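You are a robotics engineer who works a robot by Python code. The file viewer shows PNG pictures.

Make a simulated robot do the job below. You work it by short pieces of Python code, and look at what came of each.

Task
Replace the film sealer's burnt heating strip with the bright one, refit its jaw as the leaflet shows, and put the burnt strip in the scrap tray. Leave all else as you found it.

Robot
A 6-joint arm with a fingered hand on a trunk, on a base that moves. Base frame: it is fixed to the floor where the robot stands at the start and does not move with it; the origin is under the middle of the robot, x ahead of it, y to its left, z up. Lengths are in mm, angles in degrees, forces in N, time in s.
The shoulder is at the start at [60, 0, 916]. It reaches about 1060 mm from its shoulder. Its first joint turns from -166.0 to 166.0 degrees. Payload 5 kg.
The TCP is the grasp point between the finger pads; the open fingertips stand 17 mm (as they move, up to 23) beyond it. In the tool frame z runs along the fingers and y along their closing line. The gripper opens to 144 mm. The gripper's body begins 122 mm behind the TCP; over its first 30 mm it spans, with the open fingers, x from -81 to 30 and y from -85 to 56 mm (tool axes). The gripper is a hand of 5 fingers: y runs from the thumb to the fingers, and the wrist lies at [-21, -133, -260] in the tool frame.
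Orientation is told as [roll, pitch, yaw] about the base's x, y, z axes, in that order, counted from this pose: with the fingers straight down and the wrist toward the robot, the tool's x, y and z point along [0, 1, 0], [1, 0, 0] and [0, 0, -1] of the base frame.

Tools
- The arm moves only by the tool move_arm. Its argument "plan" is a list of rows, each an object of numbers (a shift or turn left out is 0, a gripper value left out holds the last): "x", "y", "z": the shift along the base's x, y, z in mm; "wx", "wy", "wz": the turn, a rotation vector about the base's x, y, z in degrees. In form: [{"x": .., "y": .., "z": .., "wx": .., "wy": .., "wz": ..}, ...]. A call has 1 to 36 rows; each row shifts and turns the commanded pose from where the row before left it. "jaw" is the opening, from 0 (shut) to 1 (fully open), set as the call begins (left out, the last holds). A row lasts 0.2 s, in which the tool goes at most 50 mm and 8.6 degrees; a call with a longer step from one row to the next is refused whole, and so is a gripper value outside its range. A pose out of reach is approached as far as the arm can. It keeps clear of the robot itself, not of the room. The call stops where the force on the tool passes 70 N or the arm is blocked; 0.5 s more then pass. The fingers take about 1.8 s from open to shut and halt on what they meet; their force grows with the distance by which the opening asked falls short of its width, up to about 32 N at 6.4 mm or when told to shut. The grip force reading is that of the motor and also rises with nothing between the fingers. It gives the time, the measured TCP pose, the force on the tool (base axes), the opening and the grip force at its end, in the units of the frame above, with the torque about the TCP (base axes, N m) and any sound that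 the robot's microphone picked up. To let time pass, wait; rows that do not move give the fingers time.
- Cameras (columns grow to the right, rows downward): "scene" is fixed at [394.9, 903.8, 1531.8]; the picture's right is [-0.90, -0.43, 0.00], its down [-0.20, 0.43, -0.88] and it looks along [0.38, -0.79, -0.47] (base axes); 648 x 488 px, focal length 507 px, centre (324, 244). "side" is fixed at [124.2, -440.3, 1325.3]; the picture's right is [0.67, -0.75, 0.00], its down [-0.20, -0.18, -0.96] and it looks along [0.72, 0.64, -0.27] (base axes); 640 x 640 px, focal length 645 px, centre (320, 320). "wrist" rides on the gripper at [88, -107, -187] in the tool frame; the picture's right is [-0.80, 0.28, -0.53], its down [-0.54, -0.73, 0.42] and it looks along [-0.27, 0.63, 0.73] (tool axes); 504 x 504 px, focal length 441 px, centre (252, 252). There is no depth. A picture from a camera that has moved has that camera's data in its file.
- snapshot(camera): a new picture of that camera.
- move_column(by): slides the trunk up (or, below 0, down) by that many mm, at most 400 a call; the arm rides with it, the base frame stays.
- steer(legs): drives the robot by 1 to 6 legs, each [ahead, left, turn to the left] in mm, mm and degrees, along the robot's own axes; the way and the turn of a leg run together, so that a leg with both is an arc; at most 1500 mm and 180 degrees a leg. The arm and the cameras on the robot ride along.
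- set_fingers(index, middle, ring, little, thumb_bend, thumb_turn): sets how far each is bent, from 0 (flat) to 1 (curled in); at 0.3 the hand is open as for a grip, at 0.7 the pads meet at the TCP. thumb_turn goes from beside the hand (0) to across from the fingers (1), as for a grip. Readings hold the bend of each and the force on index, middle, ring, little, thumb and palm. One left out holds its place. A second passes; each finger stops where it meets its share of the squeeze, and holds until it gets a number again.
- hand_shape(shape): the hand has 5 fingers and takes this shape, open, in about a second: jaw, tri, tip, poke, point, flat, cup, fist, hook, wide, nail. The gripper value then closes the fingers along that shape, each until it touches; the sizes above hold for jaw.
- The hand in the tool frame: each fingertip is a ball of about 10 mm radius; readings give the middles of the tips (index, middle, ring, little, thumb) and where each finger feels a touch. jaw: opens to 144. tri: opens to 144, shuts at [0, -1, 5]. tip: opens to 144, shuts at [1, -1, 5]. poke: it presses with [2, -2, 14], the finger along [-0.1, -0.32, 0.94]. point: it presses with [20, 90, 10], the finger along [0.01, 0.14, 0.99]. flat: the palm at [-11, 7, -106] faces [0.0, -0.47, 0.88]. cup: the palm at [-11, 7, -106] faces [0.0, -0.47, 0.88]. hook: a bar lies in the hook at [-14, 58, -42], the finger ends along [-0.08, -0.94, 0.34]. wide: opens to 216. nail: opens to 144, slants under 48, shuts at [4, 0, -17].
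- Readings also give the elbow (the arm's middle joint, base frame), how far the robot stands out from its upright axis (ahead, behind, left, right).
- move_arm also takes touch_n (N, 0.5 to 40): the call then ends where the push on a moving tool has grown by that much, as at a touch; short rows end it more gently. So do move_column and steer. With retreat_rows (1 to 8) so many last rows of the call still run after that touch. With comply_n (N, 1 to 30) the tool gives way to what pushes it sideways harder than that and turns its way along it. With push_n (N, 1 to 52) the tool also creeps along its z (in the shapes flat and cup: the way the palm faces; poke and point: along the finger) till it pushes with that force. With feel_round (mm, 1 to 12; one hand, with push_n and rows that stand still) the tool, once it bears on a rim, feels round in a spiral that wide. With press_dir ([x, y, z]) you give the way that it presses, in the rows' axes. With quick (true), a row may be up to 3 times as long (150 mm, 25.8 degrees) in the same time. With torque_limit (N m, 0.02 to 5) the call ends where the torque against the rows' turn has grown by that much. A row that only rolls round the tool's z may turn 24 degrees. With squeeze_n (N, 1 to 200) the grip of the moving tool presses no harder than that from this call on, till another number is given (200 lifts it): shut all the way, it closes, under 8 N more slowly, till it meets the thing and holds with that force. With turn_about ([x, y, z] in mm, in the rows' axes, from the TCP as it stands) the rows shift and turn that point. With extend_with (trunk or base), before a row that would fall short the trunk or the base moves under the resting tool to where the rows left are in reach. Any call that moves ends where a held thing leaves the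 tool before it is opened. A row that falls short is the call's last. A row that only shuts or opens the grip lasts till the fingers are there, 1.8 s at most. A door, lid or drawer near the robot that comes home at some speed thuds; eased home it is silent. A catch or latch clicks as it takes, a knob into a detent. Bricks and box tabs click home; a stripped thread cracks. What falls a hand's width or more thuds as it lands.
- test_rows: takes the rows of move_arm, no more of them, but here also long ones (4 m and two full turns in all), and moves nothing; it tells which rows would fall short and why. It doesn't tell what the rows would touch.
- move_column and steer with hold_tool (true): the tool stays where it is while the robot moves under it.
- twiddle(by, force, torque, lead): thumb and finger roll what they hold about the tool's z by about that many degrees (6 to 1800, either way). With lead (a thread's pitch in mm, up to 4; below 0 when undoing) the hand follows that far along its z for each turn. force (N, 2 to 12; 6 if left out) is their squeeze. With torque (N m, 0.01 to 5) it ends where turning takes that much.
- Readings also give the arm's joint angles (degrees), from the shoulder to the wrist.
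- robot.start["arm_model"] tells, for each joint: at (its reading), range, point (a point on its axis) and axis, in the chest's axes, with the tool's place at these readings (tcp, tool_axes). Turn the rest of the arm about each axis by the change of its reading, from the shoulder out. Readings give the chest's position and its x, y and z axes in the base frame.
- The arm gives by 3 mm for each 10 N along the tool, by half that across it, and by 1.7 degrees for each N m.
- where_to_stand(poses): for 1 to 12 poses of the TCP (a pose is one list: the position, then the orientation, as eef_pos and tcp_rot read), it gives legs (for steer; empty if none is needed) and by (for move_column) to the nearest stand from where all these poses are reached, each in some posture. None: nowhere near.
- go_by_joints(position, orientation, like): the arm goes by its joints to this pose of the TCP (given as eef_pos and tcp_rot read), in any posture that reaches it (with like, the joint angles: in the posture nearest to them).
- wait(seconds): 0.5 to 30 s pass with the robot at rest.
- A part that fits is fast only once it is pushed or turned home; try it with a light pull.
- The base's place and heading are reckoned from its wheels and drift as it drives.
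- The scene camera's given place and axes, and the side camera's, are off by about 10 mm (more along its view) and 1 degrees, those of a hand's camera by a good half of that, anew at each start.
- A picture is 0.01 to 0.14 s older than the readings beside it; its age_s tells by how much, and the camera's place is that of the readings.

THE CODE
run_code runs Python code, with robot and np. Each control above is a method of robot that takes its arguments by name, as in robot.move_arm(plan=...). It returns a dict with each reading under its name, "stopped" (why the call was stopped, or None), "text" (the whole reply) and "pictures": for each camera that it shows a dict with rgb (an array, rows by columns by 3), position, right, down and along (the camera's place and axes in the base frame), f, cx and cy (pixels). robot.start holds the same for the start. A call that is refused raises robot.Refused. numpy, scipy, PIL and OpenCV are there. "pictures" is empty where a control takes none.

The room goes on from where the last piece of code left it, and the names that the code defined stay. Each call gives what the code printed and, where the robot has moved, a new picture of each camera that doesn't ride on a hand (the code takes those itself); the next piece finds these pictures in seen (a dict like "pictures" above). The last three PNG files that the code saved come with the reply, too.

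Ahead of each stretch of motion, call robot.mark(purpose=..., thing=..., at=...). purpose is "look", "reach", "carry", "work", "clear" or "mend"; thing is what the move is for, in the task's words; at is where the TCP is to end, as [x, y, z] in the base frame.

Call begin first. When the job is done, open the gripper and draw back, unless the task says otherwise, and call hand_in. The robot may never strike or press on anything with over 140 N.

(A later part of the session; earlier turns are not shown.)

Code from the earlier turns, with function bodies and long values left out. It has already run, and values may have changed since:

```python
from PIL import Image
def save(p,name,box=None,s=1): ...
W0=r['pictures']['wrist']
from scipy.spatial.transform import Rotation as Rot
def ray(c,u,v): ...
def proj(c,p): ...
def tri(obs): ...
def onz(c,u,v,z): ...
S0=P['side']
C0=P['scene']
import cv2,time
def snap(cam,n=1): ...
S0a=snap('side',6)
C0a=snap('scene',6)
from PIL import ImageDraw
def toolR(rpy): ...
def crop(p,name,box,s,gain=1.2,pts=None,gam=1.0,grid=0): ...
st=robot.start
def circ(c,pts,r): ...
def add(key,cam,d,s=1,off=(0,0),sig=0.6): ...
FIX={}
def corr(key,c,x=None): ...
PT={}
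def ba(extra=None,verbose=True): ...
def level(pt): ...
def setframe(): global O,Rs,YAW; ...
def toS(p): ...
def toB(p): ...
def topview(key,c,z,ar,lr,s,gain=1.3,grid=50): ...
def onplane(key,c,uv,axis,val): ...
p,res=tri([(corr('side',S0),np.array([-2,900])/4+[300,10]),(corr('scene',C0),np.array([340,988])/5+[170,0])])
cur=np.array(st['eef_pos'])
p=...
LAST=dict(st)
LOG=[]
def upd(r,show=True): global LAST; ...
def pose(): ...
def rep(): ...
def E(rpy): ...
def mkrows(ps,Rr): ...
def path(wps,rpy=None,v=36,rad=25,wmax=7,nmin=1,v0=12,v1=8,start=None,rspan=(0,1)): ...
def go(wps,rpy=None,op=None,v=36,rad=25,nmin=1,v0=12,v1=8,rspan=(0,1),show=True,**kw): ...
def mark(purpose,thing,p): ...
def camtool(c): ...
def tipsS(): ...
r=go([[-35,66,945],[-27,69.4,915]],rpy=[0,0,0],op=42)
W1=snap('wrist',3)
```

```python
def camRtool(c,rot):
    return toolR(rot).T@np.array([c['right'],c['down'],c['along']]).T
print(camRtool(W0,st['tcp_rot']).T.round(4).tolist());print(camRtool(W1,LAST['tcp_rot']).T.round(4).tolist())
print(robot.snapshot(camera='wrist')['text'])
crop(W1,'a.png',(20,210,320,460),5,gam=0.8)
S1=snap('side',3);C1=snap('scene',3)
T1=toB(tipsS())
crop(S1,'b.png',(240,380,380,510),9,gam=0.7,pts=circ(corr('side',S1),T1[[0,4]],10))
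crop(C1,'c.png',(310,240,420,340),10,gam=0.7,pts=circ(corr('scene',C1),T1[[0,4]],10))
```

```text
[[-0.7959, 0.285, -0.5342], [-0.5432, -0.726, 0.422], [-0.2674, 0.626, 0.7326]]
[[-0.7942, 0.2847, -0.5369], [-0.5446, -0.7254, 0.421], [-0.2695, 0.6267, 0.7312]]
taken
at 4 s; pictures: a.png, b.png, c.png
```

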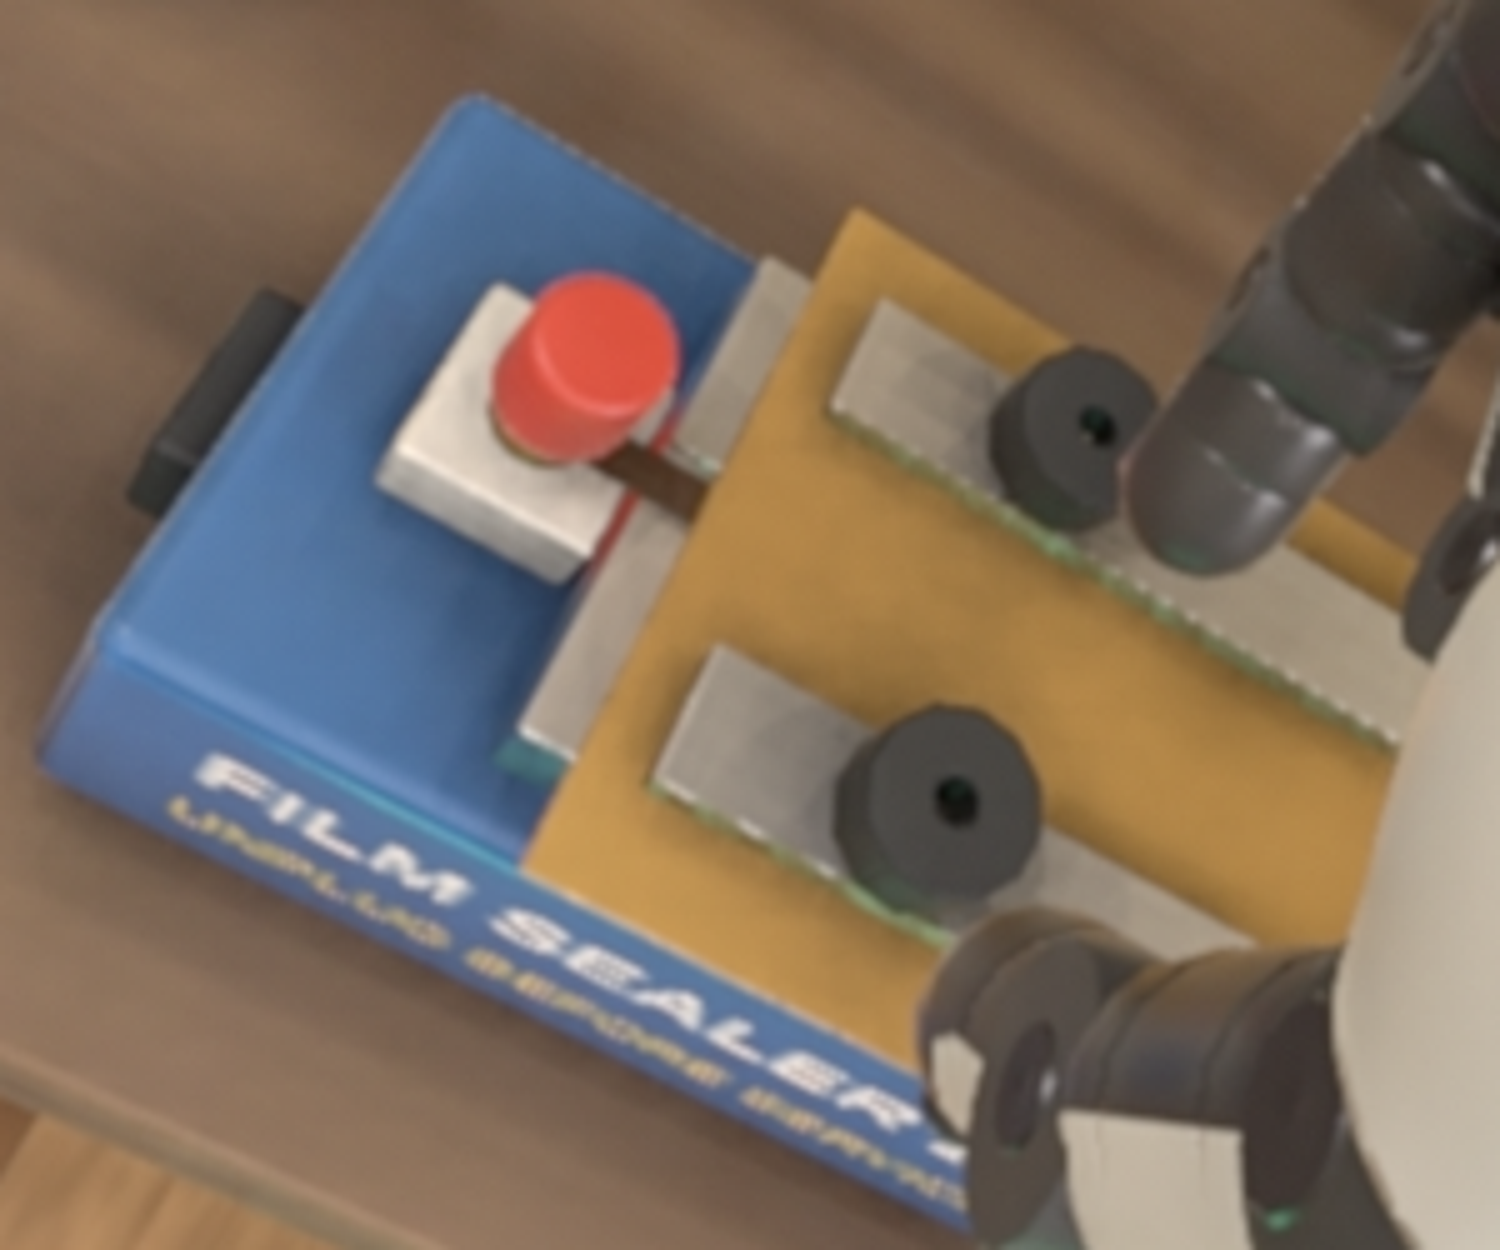

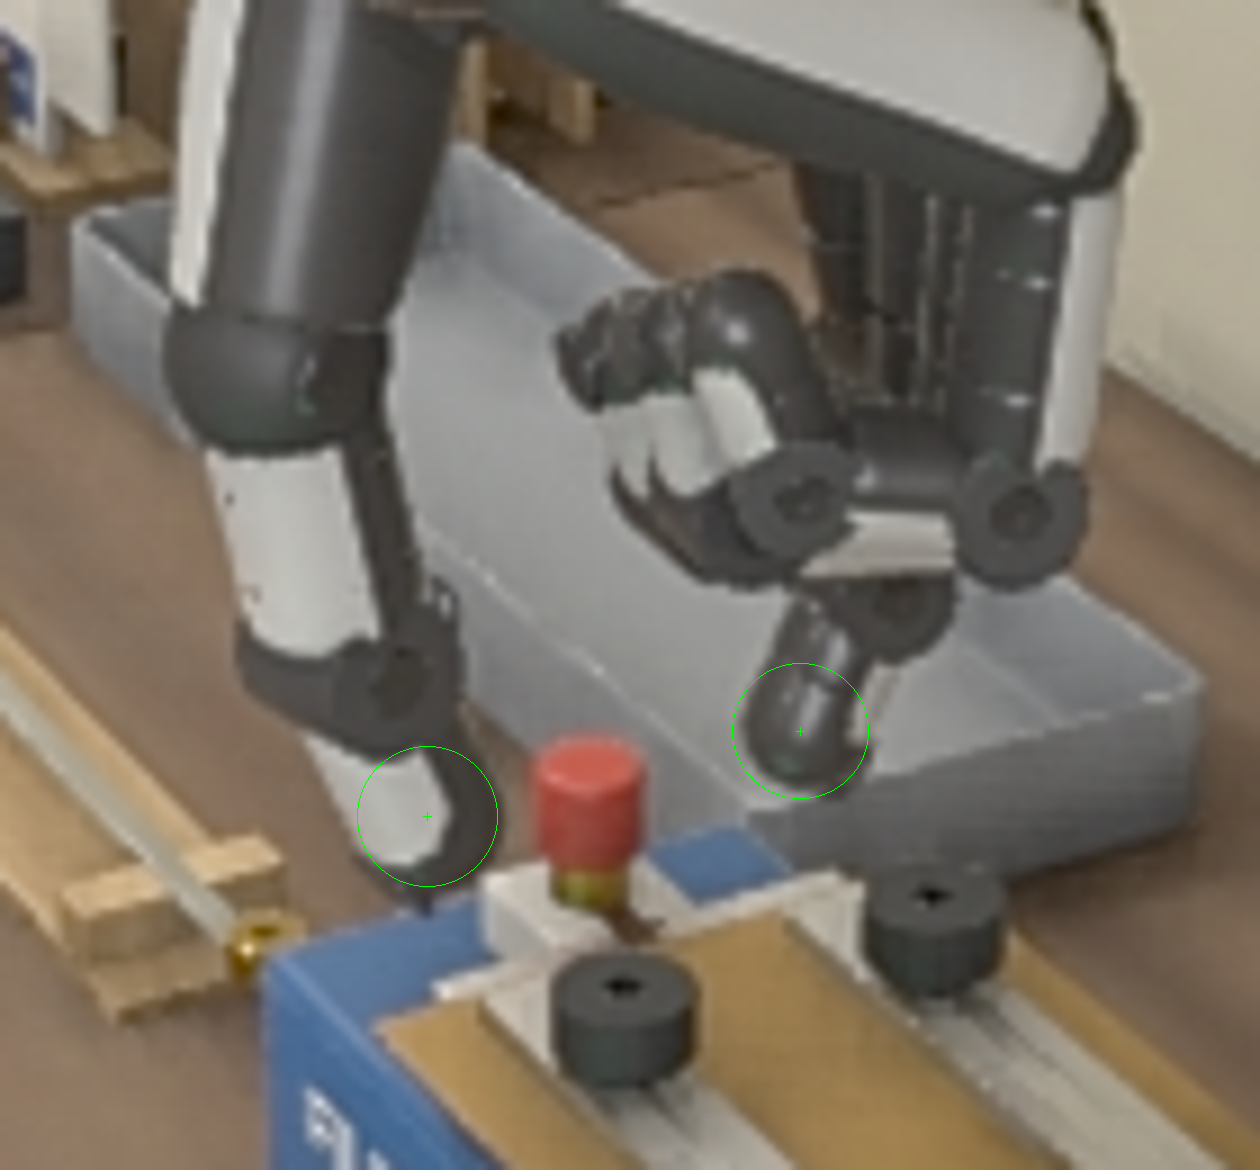

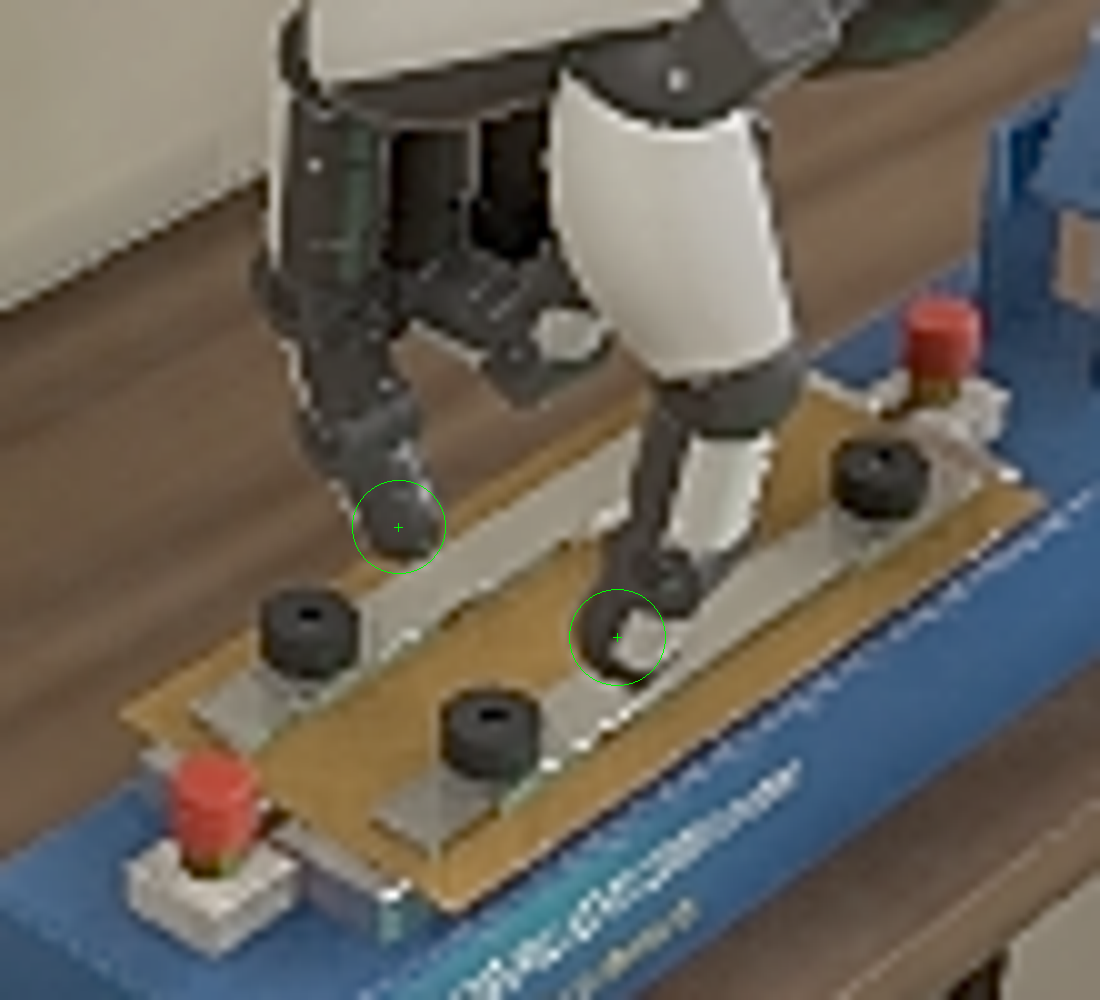

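```python
FIX['ti1']=T1[0];FIX['tt1']=T1[4]
add('wrist',W1,dict(N1=(957,801),N2=(1097,427),RL=(607,346),Sfl=(857,205),Snl=(521,872),Anl=(653,779),Afl=(721,644),Bnl=(832,405),Bfl=(884,296)),5,(20,210),0.4)
add('wrist',W1,dict(ti1=(1206,497)),5,(20,210),0.7)
add('wrist',W1,dict(tt1=(1030,1025)),5,(20,210),2)
add('wrist',W1,dict(RR=(1091,1116)),2.4,(0,0),1)
add('side',S1,dict(ti1=(799,727)),9,(240,380),0.5)
add('side',S1,dict(tt1=(424,822)),9,(240,380),1)
add('scene',C1,dict(ti1=(400,524)),10,(310,240),0.5)
add('scene',C1,dict(tt1=(626,636)),10,(310,240),1)
ba(level)
print(O,YAW)
for k,v in PT.items(): print(k,toS(v))
```

```text
side [ 2.96  1.07  6.27 -0.32  0.5  -0.16] [1.95 1.84 2.38 0.12 0.15 0.19]
scene [ 3.57  3.03 -9.36 -0.86  0.42 -0.13] [4.92 3.93 3.3  0.2  0.25 0.16]
wrist [ 6.1   1.71  9.17  0.24 -0.71  0.66] [0.64 0.84 1.13 0.16 0.11 0.14]
Afl [714.67  97.95 859.11] [0.61 0.53 1.07]
Afr [650.57 -89.25 858.44] [0.77 0.66 0.67]
Anl [697.93 103.89 858.43] [0.48 0.47 0.65]
Anr [633.94 -83.35 858.4 ] [0.78 0.65 0.67]
Bfl [765.74  81.14 859.19] [0.81 0.57 1.2 ]
Bfr [ 701.13 -106.88  858.34] [0.93 0.71 0.68]
Bnl [748.9   86.56 858.25] [0.5  0.46 0.67]
Bnr [ 685.82 -101.62  858.25] [0.83 0.65 0.67]
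E1 [755.12 211.18 803.94] [1.06 0.93 1.11]
Kfl [791.08 134.64 838.03] [1.06 0.72 0.9 ]
Knl [709.41 161.59 838.21] [0.9  0.84 0.89]
Knlb [708.63 160.85 785.38] [1.   0.89 1.17]
L1 [1000.94  180.64 1443.96] [2.51 2.19 1.71]
L2 [ 866.23 -215.45 1444.04] [2.42 1.73 1.72]
L3 [ 725.61 -168.13 1184.6 ] [1.73 1.33 1.05]
L4 [ 859.63  229.47 1184.61] [1.79 1.76 1.07]
N1 [696.44  73.3  873.47] [0.45 0.43 0.57]
N2 [747.31  56.15 873.4 ] [0.46 0.44 0.59]
N3 [651.5  -58.3  873.46] [0.65 0.54 0.6 ]
N4 [702.13 -75.75 873.43] [0.74 0.58 0.61]
RL [740.81 120.81 874.34] [0.57 0.5  0.66]
RR [ 657.86 -123.03  874.29] [0.79 0.87 0.63]
Sfl [781.44  84.01 854.13] [0.57 0.48 0.69]
Sfr [ 711.66 -119.2   854.2 ] [0.92 0.69 0.68]
Snl [686.94 115.95 854.16] [0.5  0.5  0.64]
Snr [617.78 -87.17 854.23] [0.69 0.62 0.65]
Tfr [929.3  138.82 808.2 ] [1.89 1.19 1.42]
Tnl [937.73 456.17 808.17] [2.26 2.08 1.43]
Tnr [837.96 170.12 808.17] [1.65 1.12 1.42]
res wrist RL [ 0.98 -0.79]
res side Bnl [-0.17 -1.17]
res side Kfl [-2.01  0.02]
res side tt0 [-0.46 -1.99]
[698.58  -1.7    0.  ] -19.046404414632125
Afr [-16.81 -98.42 858.44]
Anl [-35.07  99.6  858.43]
Anr [-34.45 -98.28 858.4 ]
Bfr [ 36.73 -98.59 858.34]
Bnl [ 18.76  99.84 858.25]
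Bnr [ 20.55 -98.61 858.25]
E1 [-16.02 219.67 803.94]
Kfl [ 42.95 159.06 838.03]
Knl [-43.05 157.88 838.21]
Knlb [-43.54 156.93 785.38]
L1 [ 226.3   271.03 1443.96]
L2 [ 228.23 -147.34 1444.04]
L3 [  79.87 -148.5  1184.6 ]
L4 [  76.8   271.07 1184.61]
N1 [-26.49  70.19 873.47]
N2 [ 27.19  70.58 873.4 ]
N3 [-26.03 -68.87 873.46]
N4 [ 27.53 -68.83 873.43]
RL [ -0.06 129.58 874.34]
RR [   1.11 -127.97  874.29]
Sfl [ 50.36 108.05 854.13]
Sfr [  50.71 -106.8   854.2 ]
Snl [-49.4  107.41 854.16]
Snr [ -48.48 -107.16  854.23]
Tfr [172.24 208.12 808.2 ]
Tnl [ 76.64 510.85 808.17]
Tnr [ 75.68 207.9  808.17]
Afl [-17.31  99.45 859.11]
Bfl [ 36.46 100.22 859.19]
at 4 s; pictures: none, as the robot has not moved
```

```python
setframe();print(O,YAW)
SP={k:toS(v) for k,v in PT.items()}
for k in ['N1','N2','N3','N4','RL','RR']: print(k,SP[k])
def still(n=1,op=None,show=True,**kw):
    if op is not None: kw['jaw']=float(op/144)
    return upd(robot.move_arm(plan=[dict(x=0)]*n,**kw),show)
def wview(name='a.png',box=(100,200,380,480),s=4,pts=None,n=2,gam=0.8):
    c=snap('wrist',n); cc=corr('wrist',c)
    pp=circ(cc,toB(tipsS()[[0,4]]),9)
    if pts is not None: pp+=[proj(cc,toB(p)) for p in pts]
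    crop(c,name,box,s,pts=pp,gam=gam); return c
tg=np.array([SP['N1'][0]+1,SP['N1'][1],872])
r=go([tg],rpy=[0,0,0],op=36,touch_n=5)
W2=wview('a.png',pts=[SP['N1'],SP['N2'],SP['RL']])
print(tipsS()[[0,4]])
```

```text
[699.35  -1.15   0.  ] -18.83511463727412
N1 [-26.79  69.52 873.47]
N2 [ 26.9   69.72 873.4 ]
N3 [-26.83 -69.54 873.46]
N4 [ 26.72 -69.7  873.43]
RL [ -0.13 128.82 874.34]
RR [   0.09 -128.74  874.29]
t 6.0 S [-25.54  71.64 871.9 ] rpy [-0.4   0.3   0.04] F [-0.98 -0.23  1.4 ] M [-0.01 -0.03 -0.03] open 34.8 grip 0.0 ff [1.1, 0.0, 0.0, 0.0, 0.0, 0.0] STOP: None
[[  0.73  72.92 866.45]
 [-54.96  72.   868.45]]
at 6 s; pictures: scene, side, a.png
```

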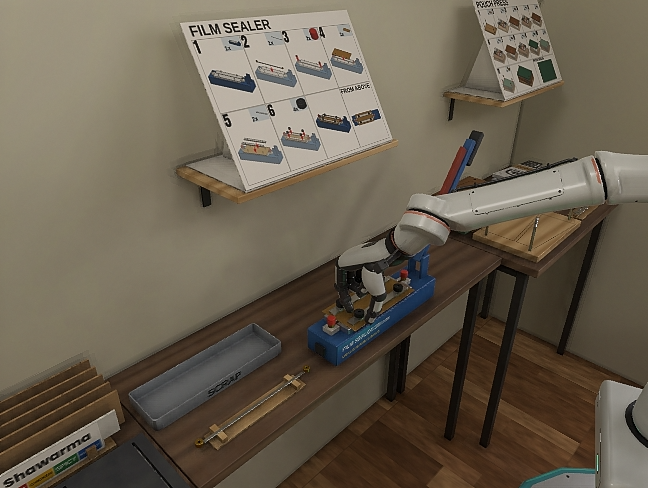

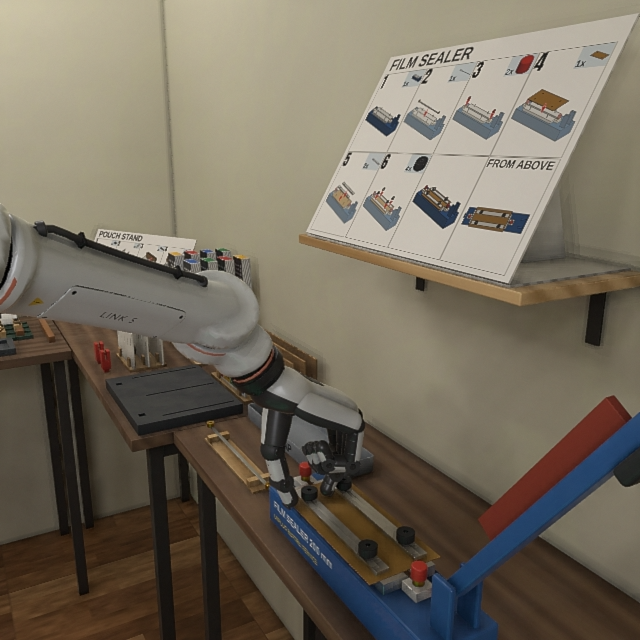

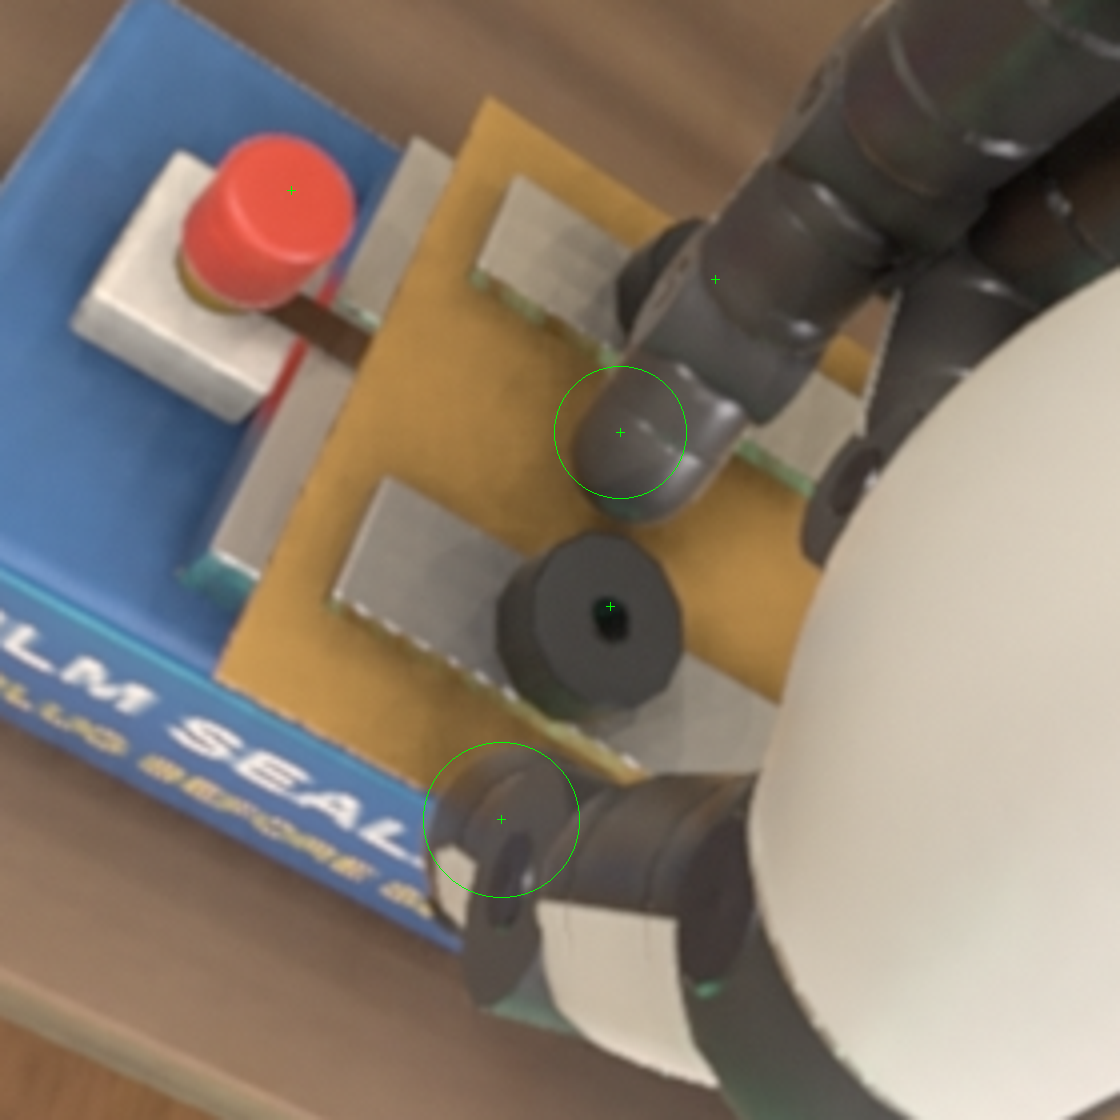

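```python
print(LAST['text'])
print(camtool(W2)); print(camRtool(W2,LAST['tcp_rot']).T.round(4).tolist())
W2b=snap('wrist');print(W2['position'],W2b['position'],W2['along'],W2b['along'],W2['age_s'])
S2=snap('side',3);C2=snap('scene',3)
T2=toB(tipsS())
crop(S2,'b.png',(250,410,390,530),9,gam=0.7,pts=circ(corr('side',S1),T2[[0,4]],10))
crop(C2,'c.png',(310,255,420,345),10,gam=0.7,pts=circ(corr('scene',C1),T2[[0,4]],10))
```

```text
t: 6.0
eef_pos: [698.3, 74.9, 871.9]
tcp_rot: [-0.4, 0.3, -18.8]
wrist_force: [-1.0, 0.1, 1.4]
moment: [-0.02, -0.03, -0.03]
opening: 34.8
finger_force: 0.0
shape: tip
bend: [0.6, 0.93, 0.95, 0.96, 0.61, 1.0]
finger forces: [1.1, 0.0, 0.0, 0.0, 0.0, 0.0]
fingertips: [[1.3, 26.3, 5.3], [-12.2, -5.2, -67.1], [-34.6, -9.9, -79.0], [-51.6, -11.1, -87.7], [0.4, -29.4, 3.6]]
touch: [[0.6, 37.6, 5.1], -, -, -, -]
joint angles: [-11.0, 13.3, 0.0, 98.6, -40.7, 45.2, 36.1]
elbow: [177.7, 23.8, 1251.6]
joints allow a turn about the tool's z of: [100.0, -130.0]
trunk travel left (down, up): [-325.0, 265.0]
robot x, y, heading: [1.4, -0.8, 0.2]
stands out: [764.0, 319.0, 319.0, 319.0]
chest position: [1.7, -0.0, 915.8]
chest axes: [[1.0, 0.0, -0.001], [0.0, 1.0, -0.0007], [0.001, 0.0007, 1.0]]
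[  88.92 -108.6  -187.76]
[[-0.7971, 0.2805, -0.5347], [-0.5404, -0.7266, 0.4242], [-0.2696, 0.6271, 0.7308]]
[ 625.5  195.  1059.6] [ 625.5  195.  1059.6] [ 0.5  -0.46 -0.73] [ 0.5  -0.46 -0.73] 0.034
at 6 s; pictures: b.png, c.png
```

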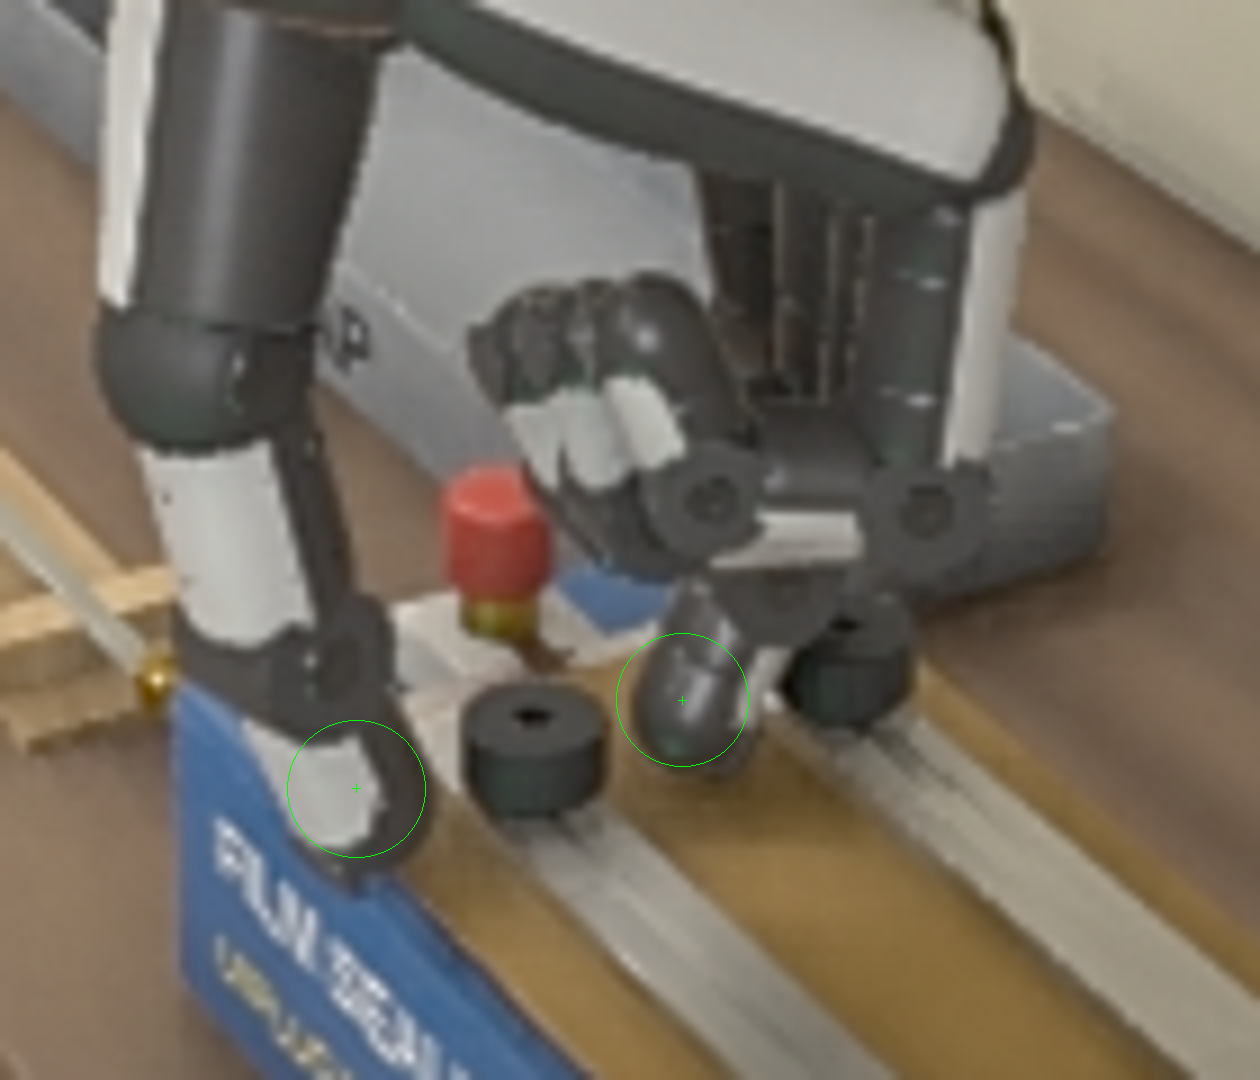

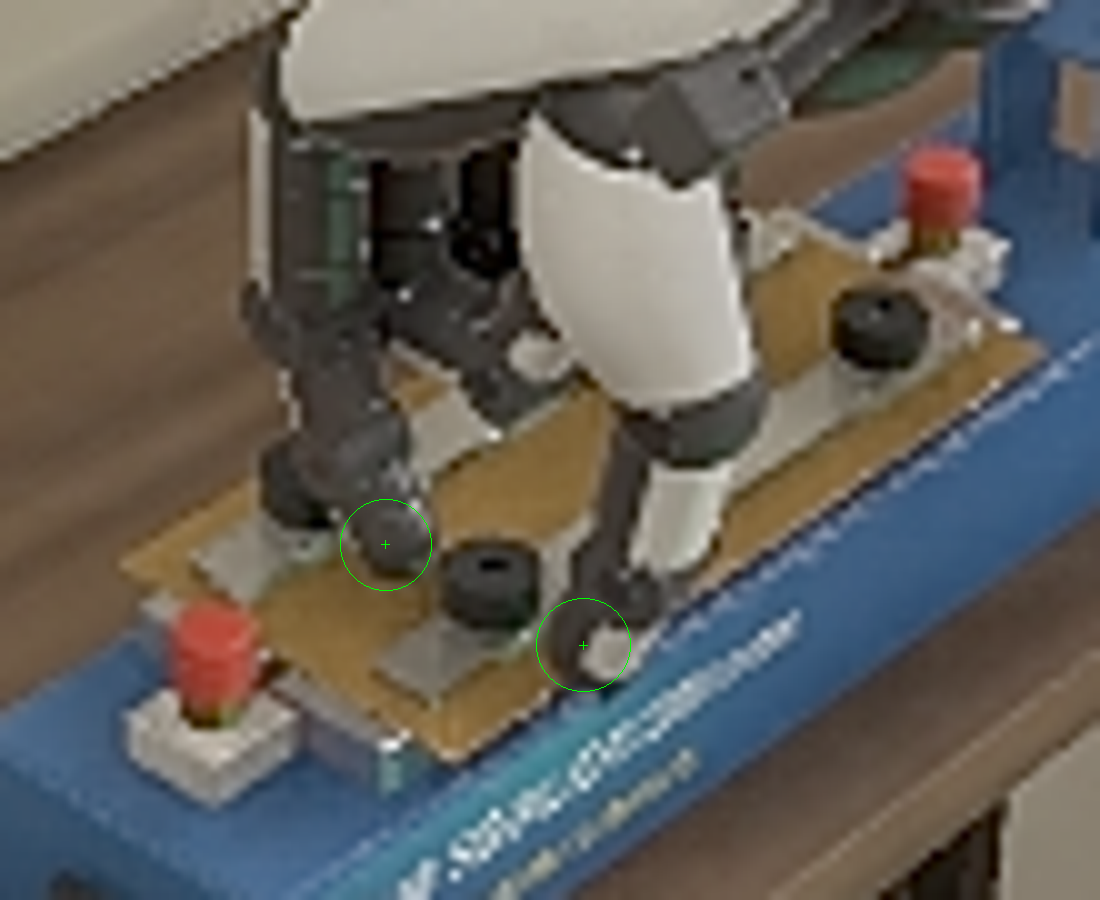

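```python
Ro=Rot.from_euler('z',-19.046404414632125,degrees=True)
cmd1=Ro.apply([-27,69.4,915])+[698.58,-1.7,0]
m1=LOG[1]
cmd2=cmd1+(toB(tg)-np.array(m1['eef_pos']))
Rc2=Rot.from_matrix(Rs)*E(m1['tcp_rot']).inv()*Ro
CMD=[toS(cmd2),Rot.from_matrix(Rs.T)*Rc2]
print(CMD[0],CMD[1].as_euler('xyz',degrees=True))
def run(rows,show=True,sync=False,**kw):
    r=robot.move_arm(plan=rows,**kw); upd(r,False)
    p,R=CMD
    for w in rows:
        p=p+np.array([w.get('x',0),w.get('y',0),w.get('z',0)])@Rs
        R=Rot.from_rotvec(np.array([w.get('wx',0),w.get('wy',0),w.get('wz',0)])@Rs,degrees=True)*R
    CMD[0],CMD[1]=p,R
    if r['stopped'] or sync or 'push_n' in kw:
        CMD[0]=p.copy();CMD[0][2]=pose()[0][2]
        if np.linalg.norm(CMD[0]-pose()[0])>2.5: CMD[0]=pose()[0]
    if show: rep();print('   cmd',CMD[0],CMD[1].as_euler('xyz',degrees=True))
    return r
def go(wps,rpy=None,op=None,v=36,rad=25,nmin=1,v0=12,v1=8,rspan=(0,1),show=True,hold=0,**kw):
    rows=path(wps,rpy,v,rad,nmin=nmin,v0=v0,v1=v1,rspan=rspan,start=tuple(CMD))+[dict(x=0)]*hold
    if op is not None: kw['jaw']=float(op/144)
    return run(rows,show,**kw)
def still(n=1,op=None,show=True,**kw):
    if op is not None: kw['jaw']=float(op/144)
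    return run([dict(x=0)]*n,show,**kw)
def by(d,**kw): return go([CMD[0]+np.array(d,float)],**kw)
r=go([[-25.8,69.4,871.5]],rpy=[0,0,0],op=0,squeeze_n=12,hold=4);print(r['text'])
W3=wview('a.png',pts=[SP['N1'],SP['N2'],SP['RL']])
mark('work','black nut, front left',[-25.8,69.4,877])
r=by([0,0,5],nmin=5,v=1,touch_n=5);print(r['text'])
W4=wview('b.png',pts=[SP['N1'],SP['N2'],SP['RL']])
```

```text
[-25.73  70.61 871.5 ] [-0.5  -0.   -0.15]
t 7.4 S [-25.79  70.18 872.1 ] rpy [0.3  0.1  0.44] F [ 0.51 -0.25  1.3 ] M [ 0.01 -0.08 -0.06] open 17.7 grip 11.9 ff [11.8, 0.1, 0.0, 0.0, 9.7, 0.1] STOP: None
   cmd [-25.8  69.4 871.5] [-0.  0.  0.]
t: 7.4
eef_pos: [697.6, 73.6, 872.1]
tcp_rot: [0.3, 0.1, -18.4]
wrist_force: [0.4, -0.4, 1.3]
mean force: [0.81, -0.26, 2.18]
moment: [-0.02, -0.08, -0.06]
opening: 17.7
finger_force: 11.9
shape: tip
bend: [0.65, 0.94, 0.97, 0.98, 0.64, 1.0]
finger forces: [11.8, 0.1, 0.0, 0.0, 9.7, 0.1]
fingertips: [[1.0, 17.0, 6.8], [-12.3, -4.9, -69.3], [-34.9, -9.5, -81.8], [-50.1, -11.4, -91.5], [0.1, -21.0, 4.0]]
touch: [[3.2, 12.4, 8.4], -, -, -, [1.7, -13.1, 4.1]]
joint angles: [-10.5, 12.8, 0.0, 99.4, -39.6, 43.8, 35.6]
elbow: [175.6, 20.1, 1252.1]
joints allow a turn about the tool's z of: [100.0, -130.0]
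trunk travel left (down, up): [-325.0, 265.0]
robot x, y, heading: [1.4, -0.8, 0.2]
stands out: [758.0, 319.0, 319.0, 319.0]
chest position: [1.3, 0.9, 915.1]
chest axes: [[1.0, 0.0, -0.0011], [0.0, 1.0, -0.0005], [0.0011, 0.0005, 1.0]]
t 8.8 S [-26.32  70.21 872.5 ] rpy [0.2  0.1  0.24] F [ 0.73 -0.6  -2.5 ] M [-0.03  0.02 -0.06] open 15.9 grip 11.3 ff [11.0, 0.0, 0.0, 0.0, 10.5, 0.0] STOP: stopped in row 5: the force on the tool changed by as much as was asked; the commanded pose now lies on the row's line, as far along as the tool got
   cmd [-25.8  69.4 872.5] [-0.  0.  0.]
t: 8.8
eef_pos: [697.1, 73.8, 872.5]
tcp_rot: [0.2, 0.1, -18.6]
wrist_force: [0.5, -0.8, -2.5]
moment: [-0.02, 0.03, -0.06]
opening: 15.9
finger_force: 11.3
shape: tip
bend: [0.65, 1.0, 1.0, 1.0, 0.65, 1.0]
finger forces: [11.0, 0.0, 0.0, 0.0, 10.5, 0.0]
fingertips: [[1.0, 17.0, 6.8], [-11.4, -2.7, -83.3], [-35.5, -6.8, -92.0], [-52.6, -7.5, -99.1], [0.1, -21.0, 4.0]]
touch: [[3.3, 10.1, 5.8], -, -, -, [0.2, -12.2, 4.4]]
joint angles: [-10.5, 12.8, 0.0, 99.4, -39.5, 43.9, 35.5]
elbow: [174.4, 20.3, 1250.9]
joints allow a turn about the tool's z of: [100.0, -130.0]
trunk travel left (down, up): [-325.0, 265.0]
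robot x, y, heading: [1.4, -0.8, 0.2]
stands out: [758.0, 319.0, 319.0, 319.0]
chest position: [1.4, 0.9, 915.2]
chest axes: [[1.0, 0.0, -0.0012], [0.0, 1.0, -0.0006], [0.0012, 0.0006, 1.0]]
stopped in row 5: the force on the tool changed by as much as was asked; the commanded pose now lies on the row's line, as far along as the tool got
at 9 s; pictures: scene, side, a.png, b.png
```

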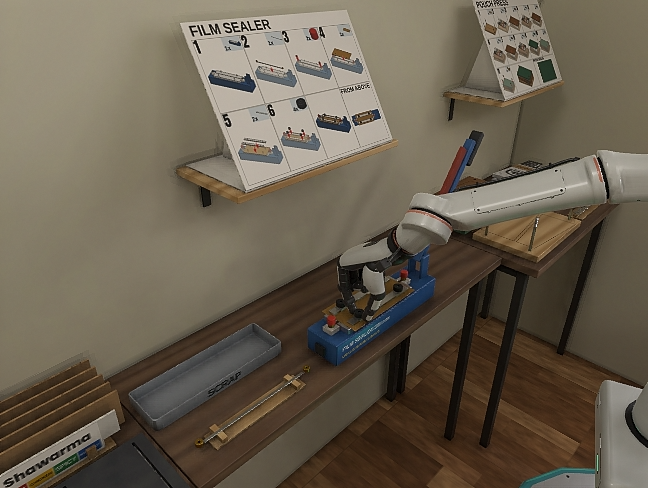

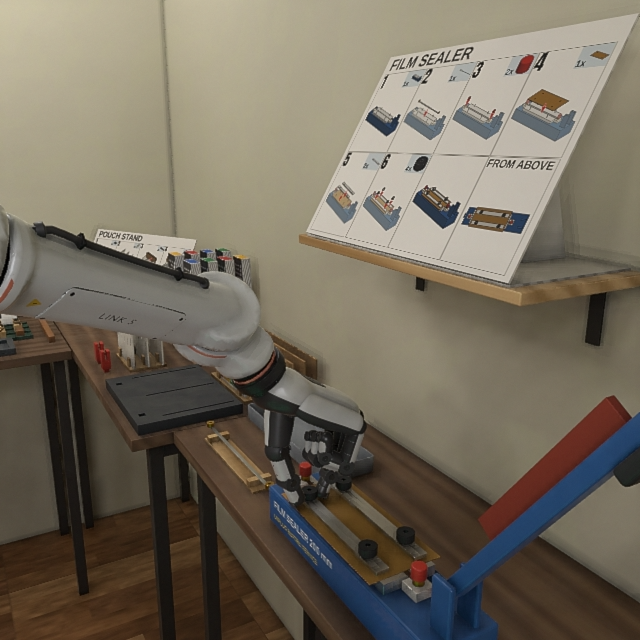

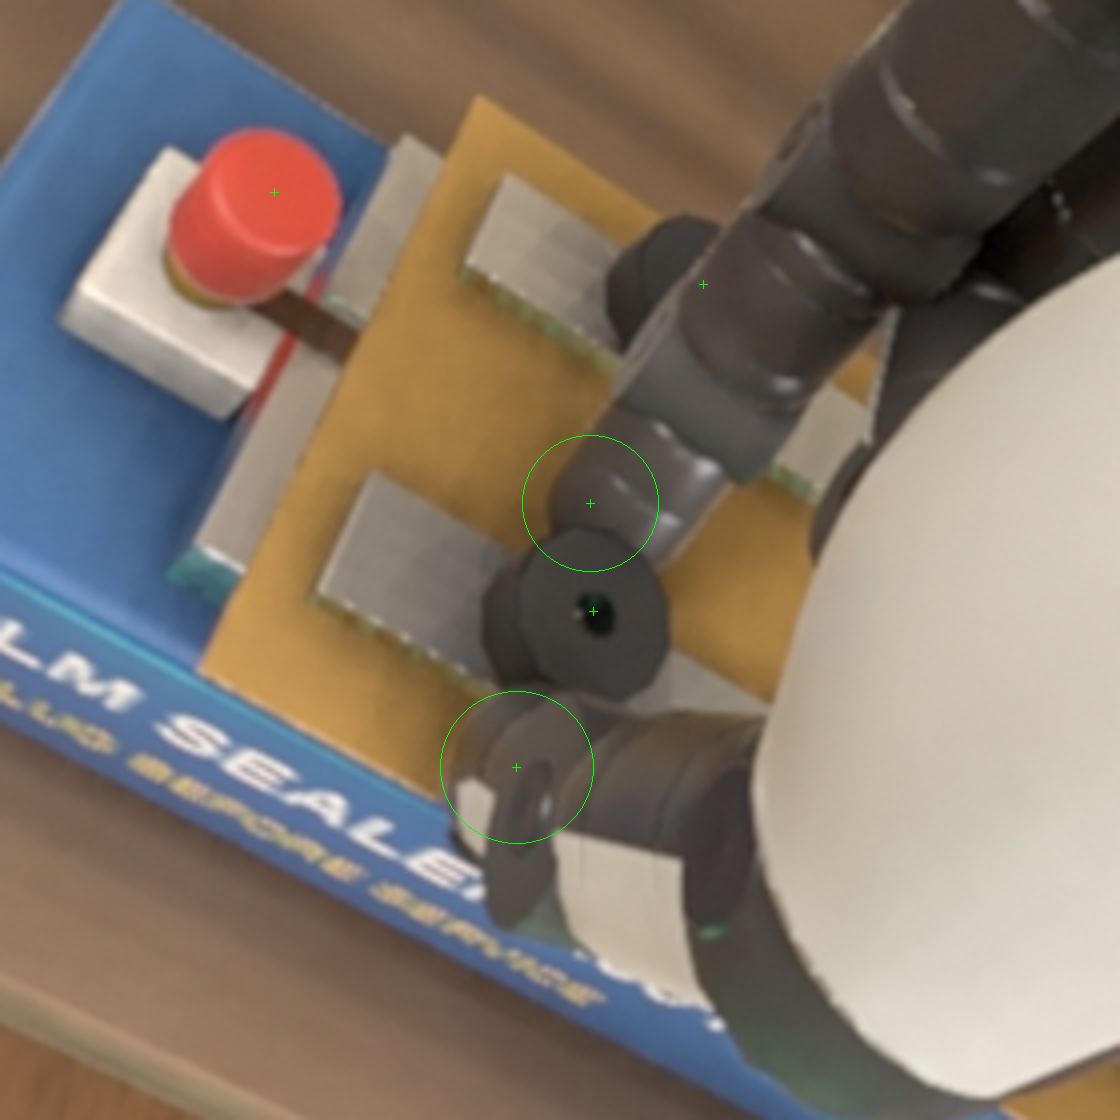

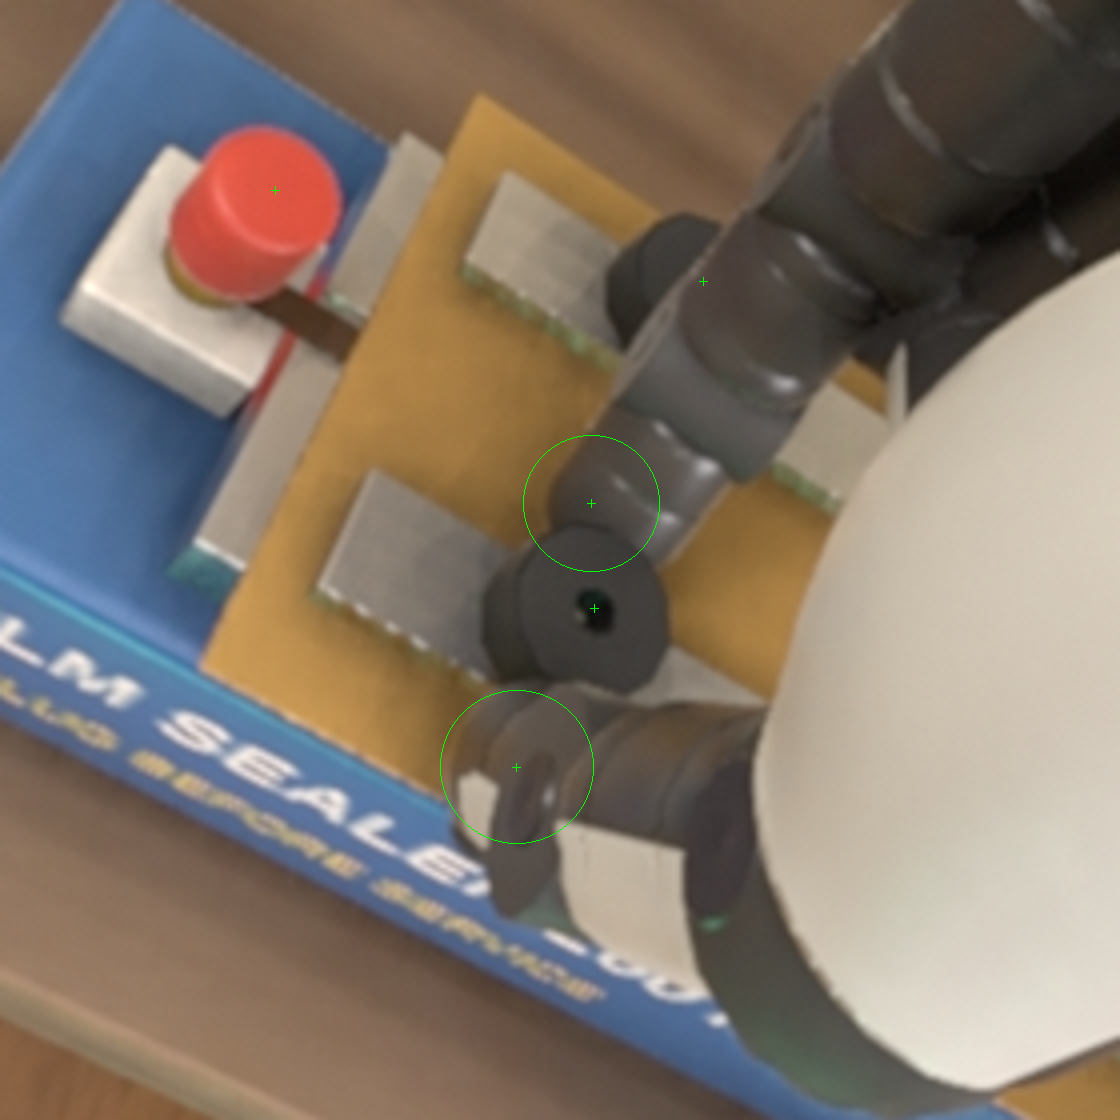

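```python
r=by([0,0,8],nmin=8,v=1,touch_n=9,squeeze_n=16);print(r['text'])
W5=wview('b.png',pts=[SP['N1'],SP['N2'],SP['RL']])
```

```text
t 10.6 S [-26.2   70.15 872.5 ] rpy [ 0.2  -0.    0.24] F [ 0.45 -1.01 -4.3 ] M [-0.01 -0.    0.  ] open 17.1 grip 15.9 ff [14.1, 0.0, 0.1, 0.0, 13.5, 0.0] STOP: stopped in row 7: the force on the tool changed by as much as was asked; the commanded pose now lies on the row's line, as far along as the tool got
   cmd [-25.8  69.4 872.5] [-0.  0.  0.]
t: 10.6
eef_pos: [697.2, 73.7, 872.5]
tcp_rot: [0.2, 0.0, -18.6]
wrist_force: [0.1, -1.1, -4.3]
moment: [-0.01, 0.0, 0.0]
opening: 17.1
finger_force: 15.9
shape: tip
bend: [0.66, 1.0, 1.0, 1.0, 0.65, 1.0]
finger forces: [14.1, 0.0, 0.1, 0.0, 13.5, 0.0]
fingertips: [[0.5, 17.0, 4.6], [-11.4, -2.7, -83.3], [-35.7, -5.4, -93.2], [-52.6, -7.5, -99.1], [0.1, -21.0, 4.0]]
touch: [[3.2, 10.1, 4.6], -, -, -, [1.2, -12.5, 4.1]]
joint angles: [-10.5, 12.8, 0.0, 99.4, -39.6, 43.9, 35.5]
elbow: [174.4, 20.3, 1250.9]
joints allow a turn about the tool's z of: [100.0, -130.0]
trunk travel left (down, up): [-325.0, 265.0]
robot x, y, heading: [1.4, -0.8, 0.2]
stands out: [758.0, 319.0, 319.0, 319.0]
chest position: [1.5, 0.9, 915.2]
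chest axes: [[1.0, 0.0, -0.0014], [0.0, 1.0, -0.0006], [0.0014, 0.0006, 1.0]]
stopped in row 7: the force on the tool changed by as much as was asked; the commanded pose now lies on the row's line, as far along as the tool got
at 11 s; pictures: scene, side, b.png
```

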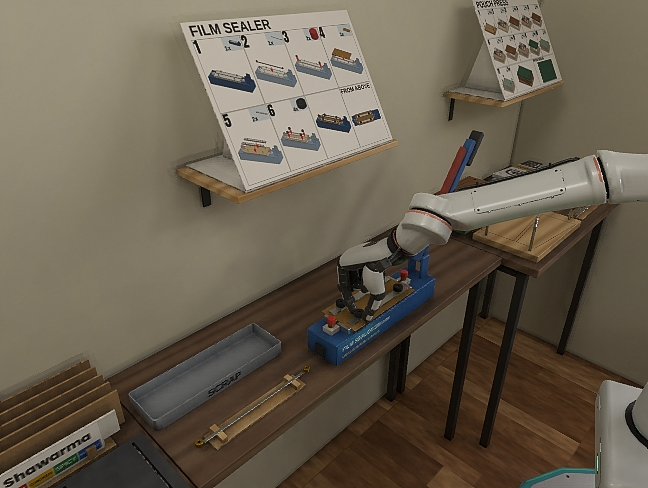

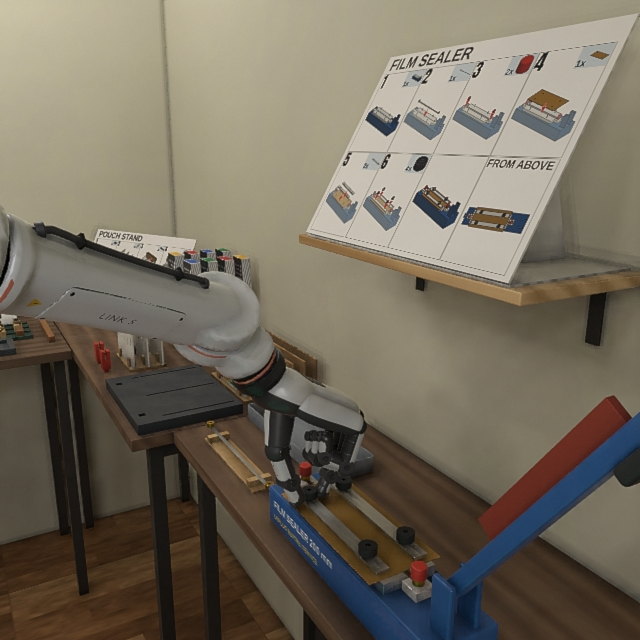

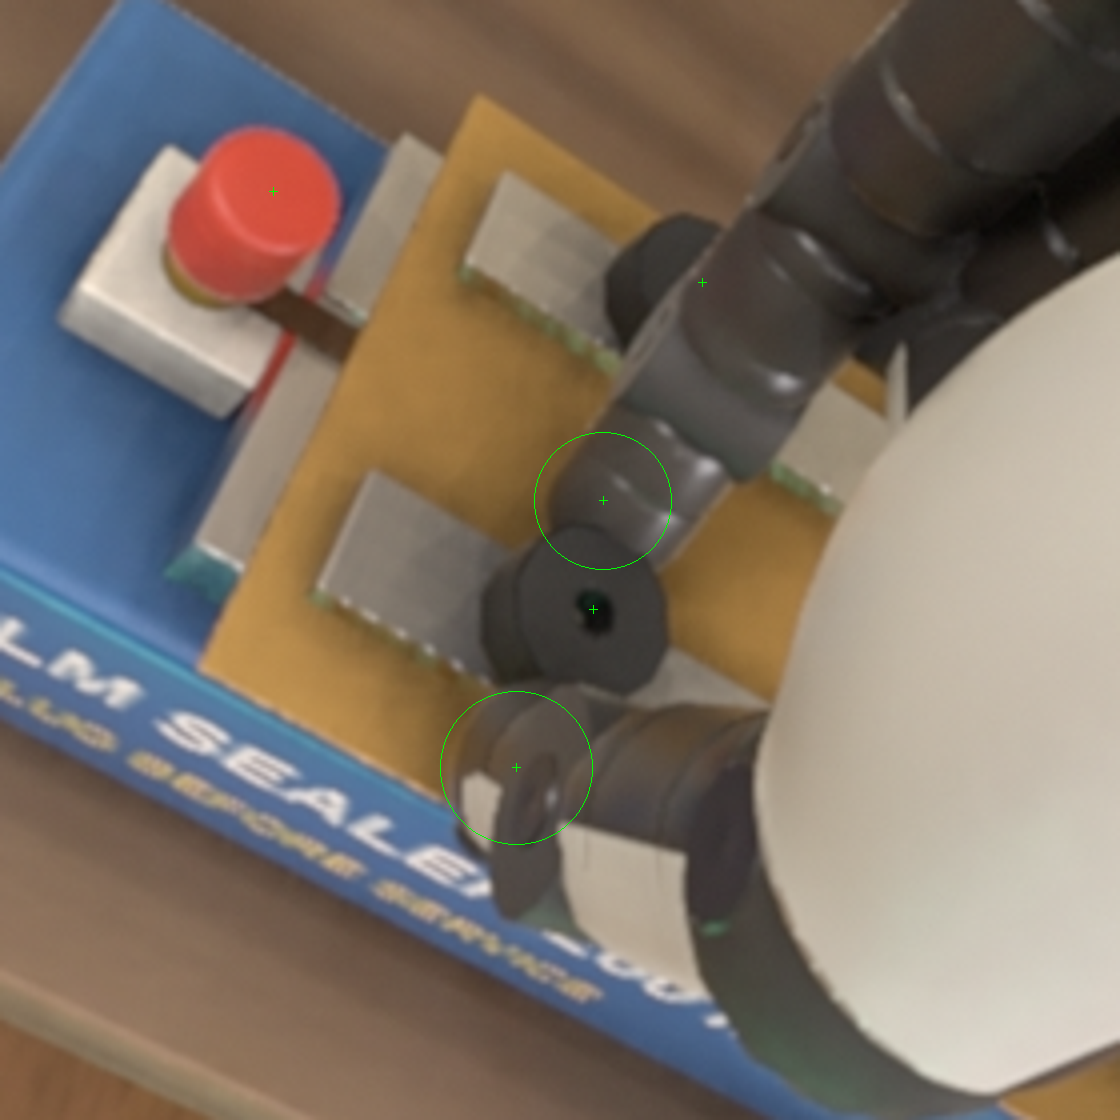

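```python
r=upd(robot.twiddle(by=-360,force=8,lead=-1.0));print(r['text'])
W6=wview('a.png',pts=[SP['N1'],SP['N2'],SP['RL']])
S6=snap('side',3);crop(S6,'b.png',(270,450,360,520),12,gam=0.7,pts=[proj(corr('side',S6),toB(SP['N1']+[0,0,k])) for k in (0,)])
```

```text
t 45.8 S [-32.67  64.98 872.9 ] rpy [  2.6    0.1  108.24] F [ 3.24  1.95 13.  ] M [-0.13 -0.19  0.04] open 11.8 grip 17.9 ff [0.0, 0.0, 0.0, 0.0, 24.5, 0.0] STOP: the arm was blocked (hand on something outside); the commanded pose is now the measured one
t: 45.8
eef_pos: [689.4, 70.9, 872.9]
tcp_rot: [2.6, 0.1, 89.4]
wrist_force: [3.7, 0.8, 13.0]
moment: [-0.19, -0.14, 0.04]
opening: 11.8
finger_force: 17.9
shape: tip
bend: [0.72, 1.0, 1.0, 1.0, 0.67, 1.0]
finger forces: [0.0, 0.0, 0.0, 0.0, 24.5, 0.0]
fingertips: [[3.2, 4.2, 1.3], [-12.2, -2.9, -83.8], [-35.7, -5.4, -93.2], [-52.3, -8.2, -100.8], [-2.2, -10.8, 1.0]]
touch: [-, -, -, -, [-4.4, -8.2, 7.9]]
joint angles: [5.3, 39.1, 0.0, 60.8, 3.2, 105.4, -131.5]
elbow: [312.7, -24.3, 1164.7]
the wrist leant on something, up to 117 N
trunk travel left (down, up): [-324.0, 266.0]
robot x, y, heading: [1.6, -0.9, 0.2]
stands out: [788.0, 319.0, 319.0, 319.0]
chest position: [1.7, 0.1, 915.4]
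chest axes: [[1.0, -0.0004, 0.0002], [0.0004, 1.0, 0.0004], [-0.0002, -0.0004, 1.0]]
hardest press of base, trunk or arm so far: 101 N
stops so far: 1
stopped: the arm was blocked (hand on something outside); the commanded pose is now the measured one
fingers rolled: -156.0
strokes: 3
at 48 s; hardest press of base, trunk or arm so far: 101 N; pictures: scene, side, a.png, b.png
```

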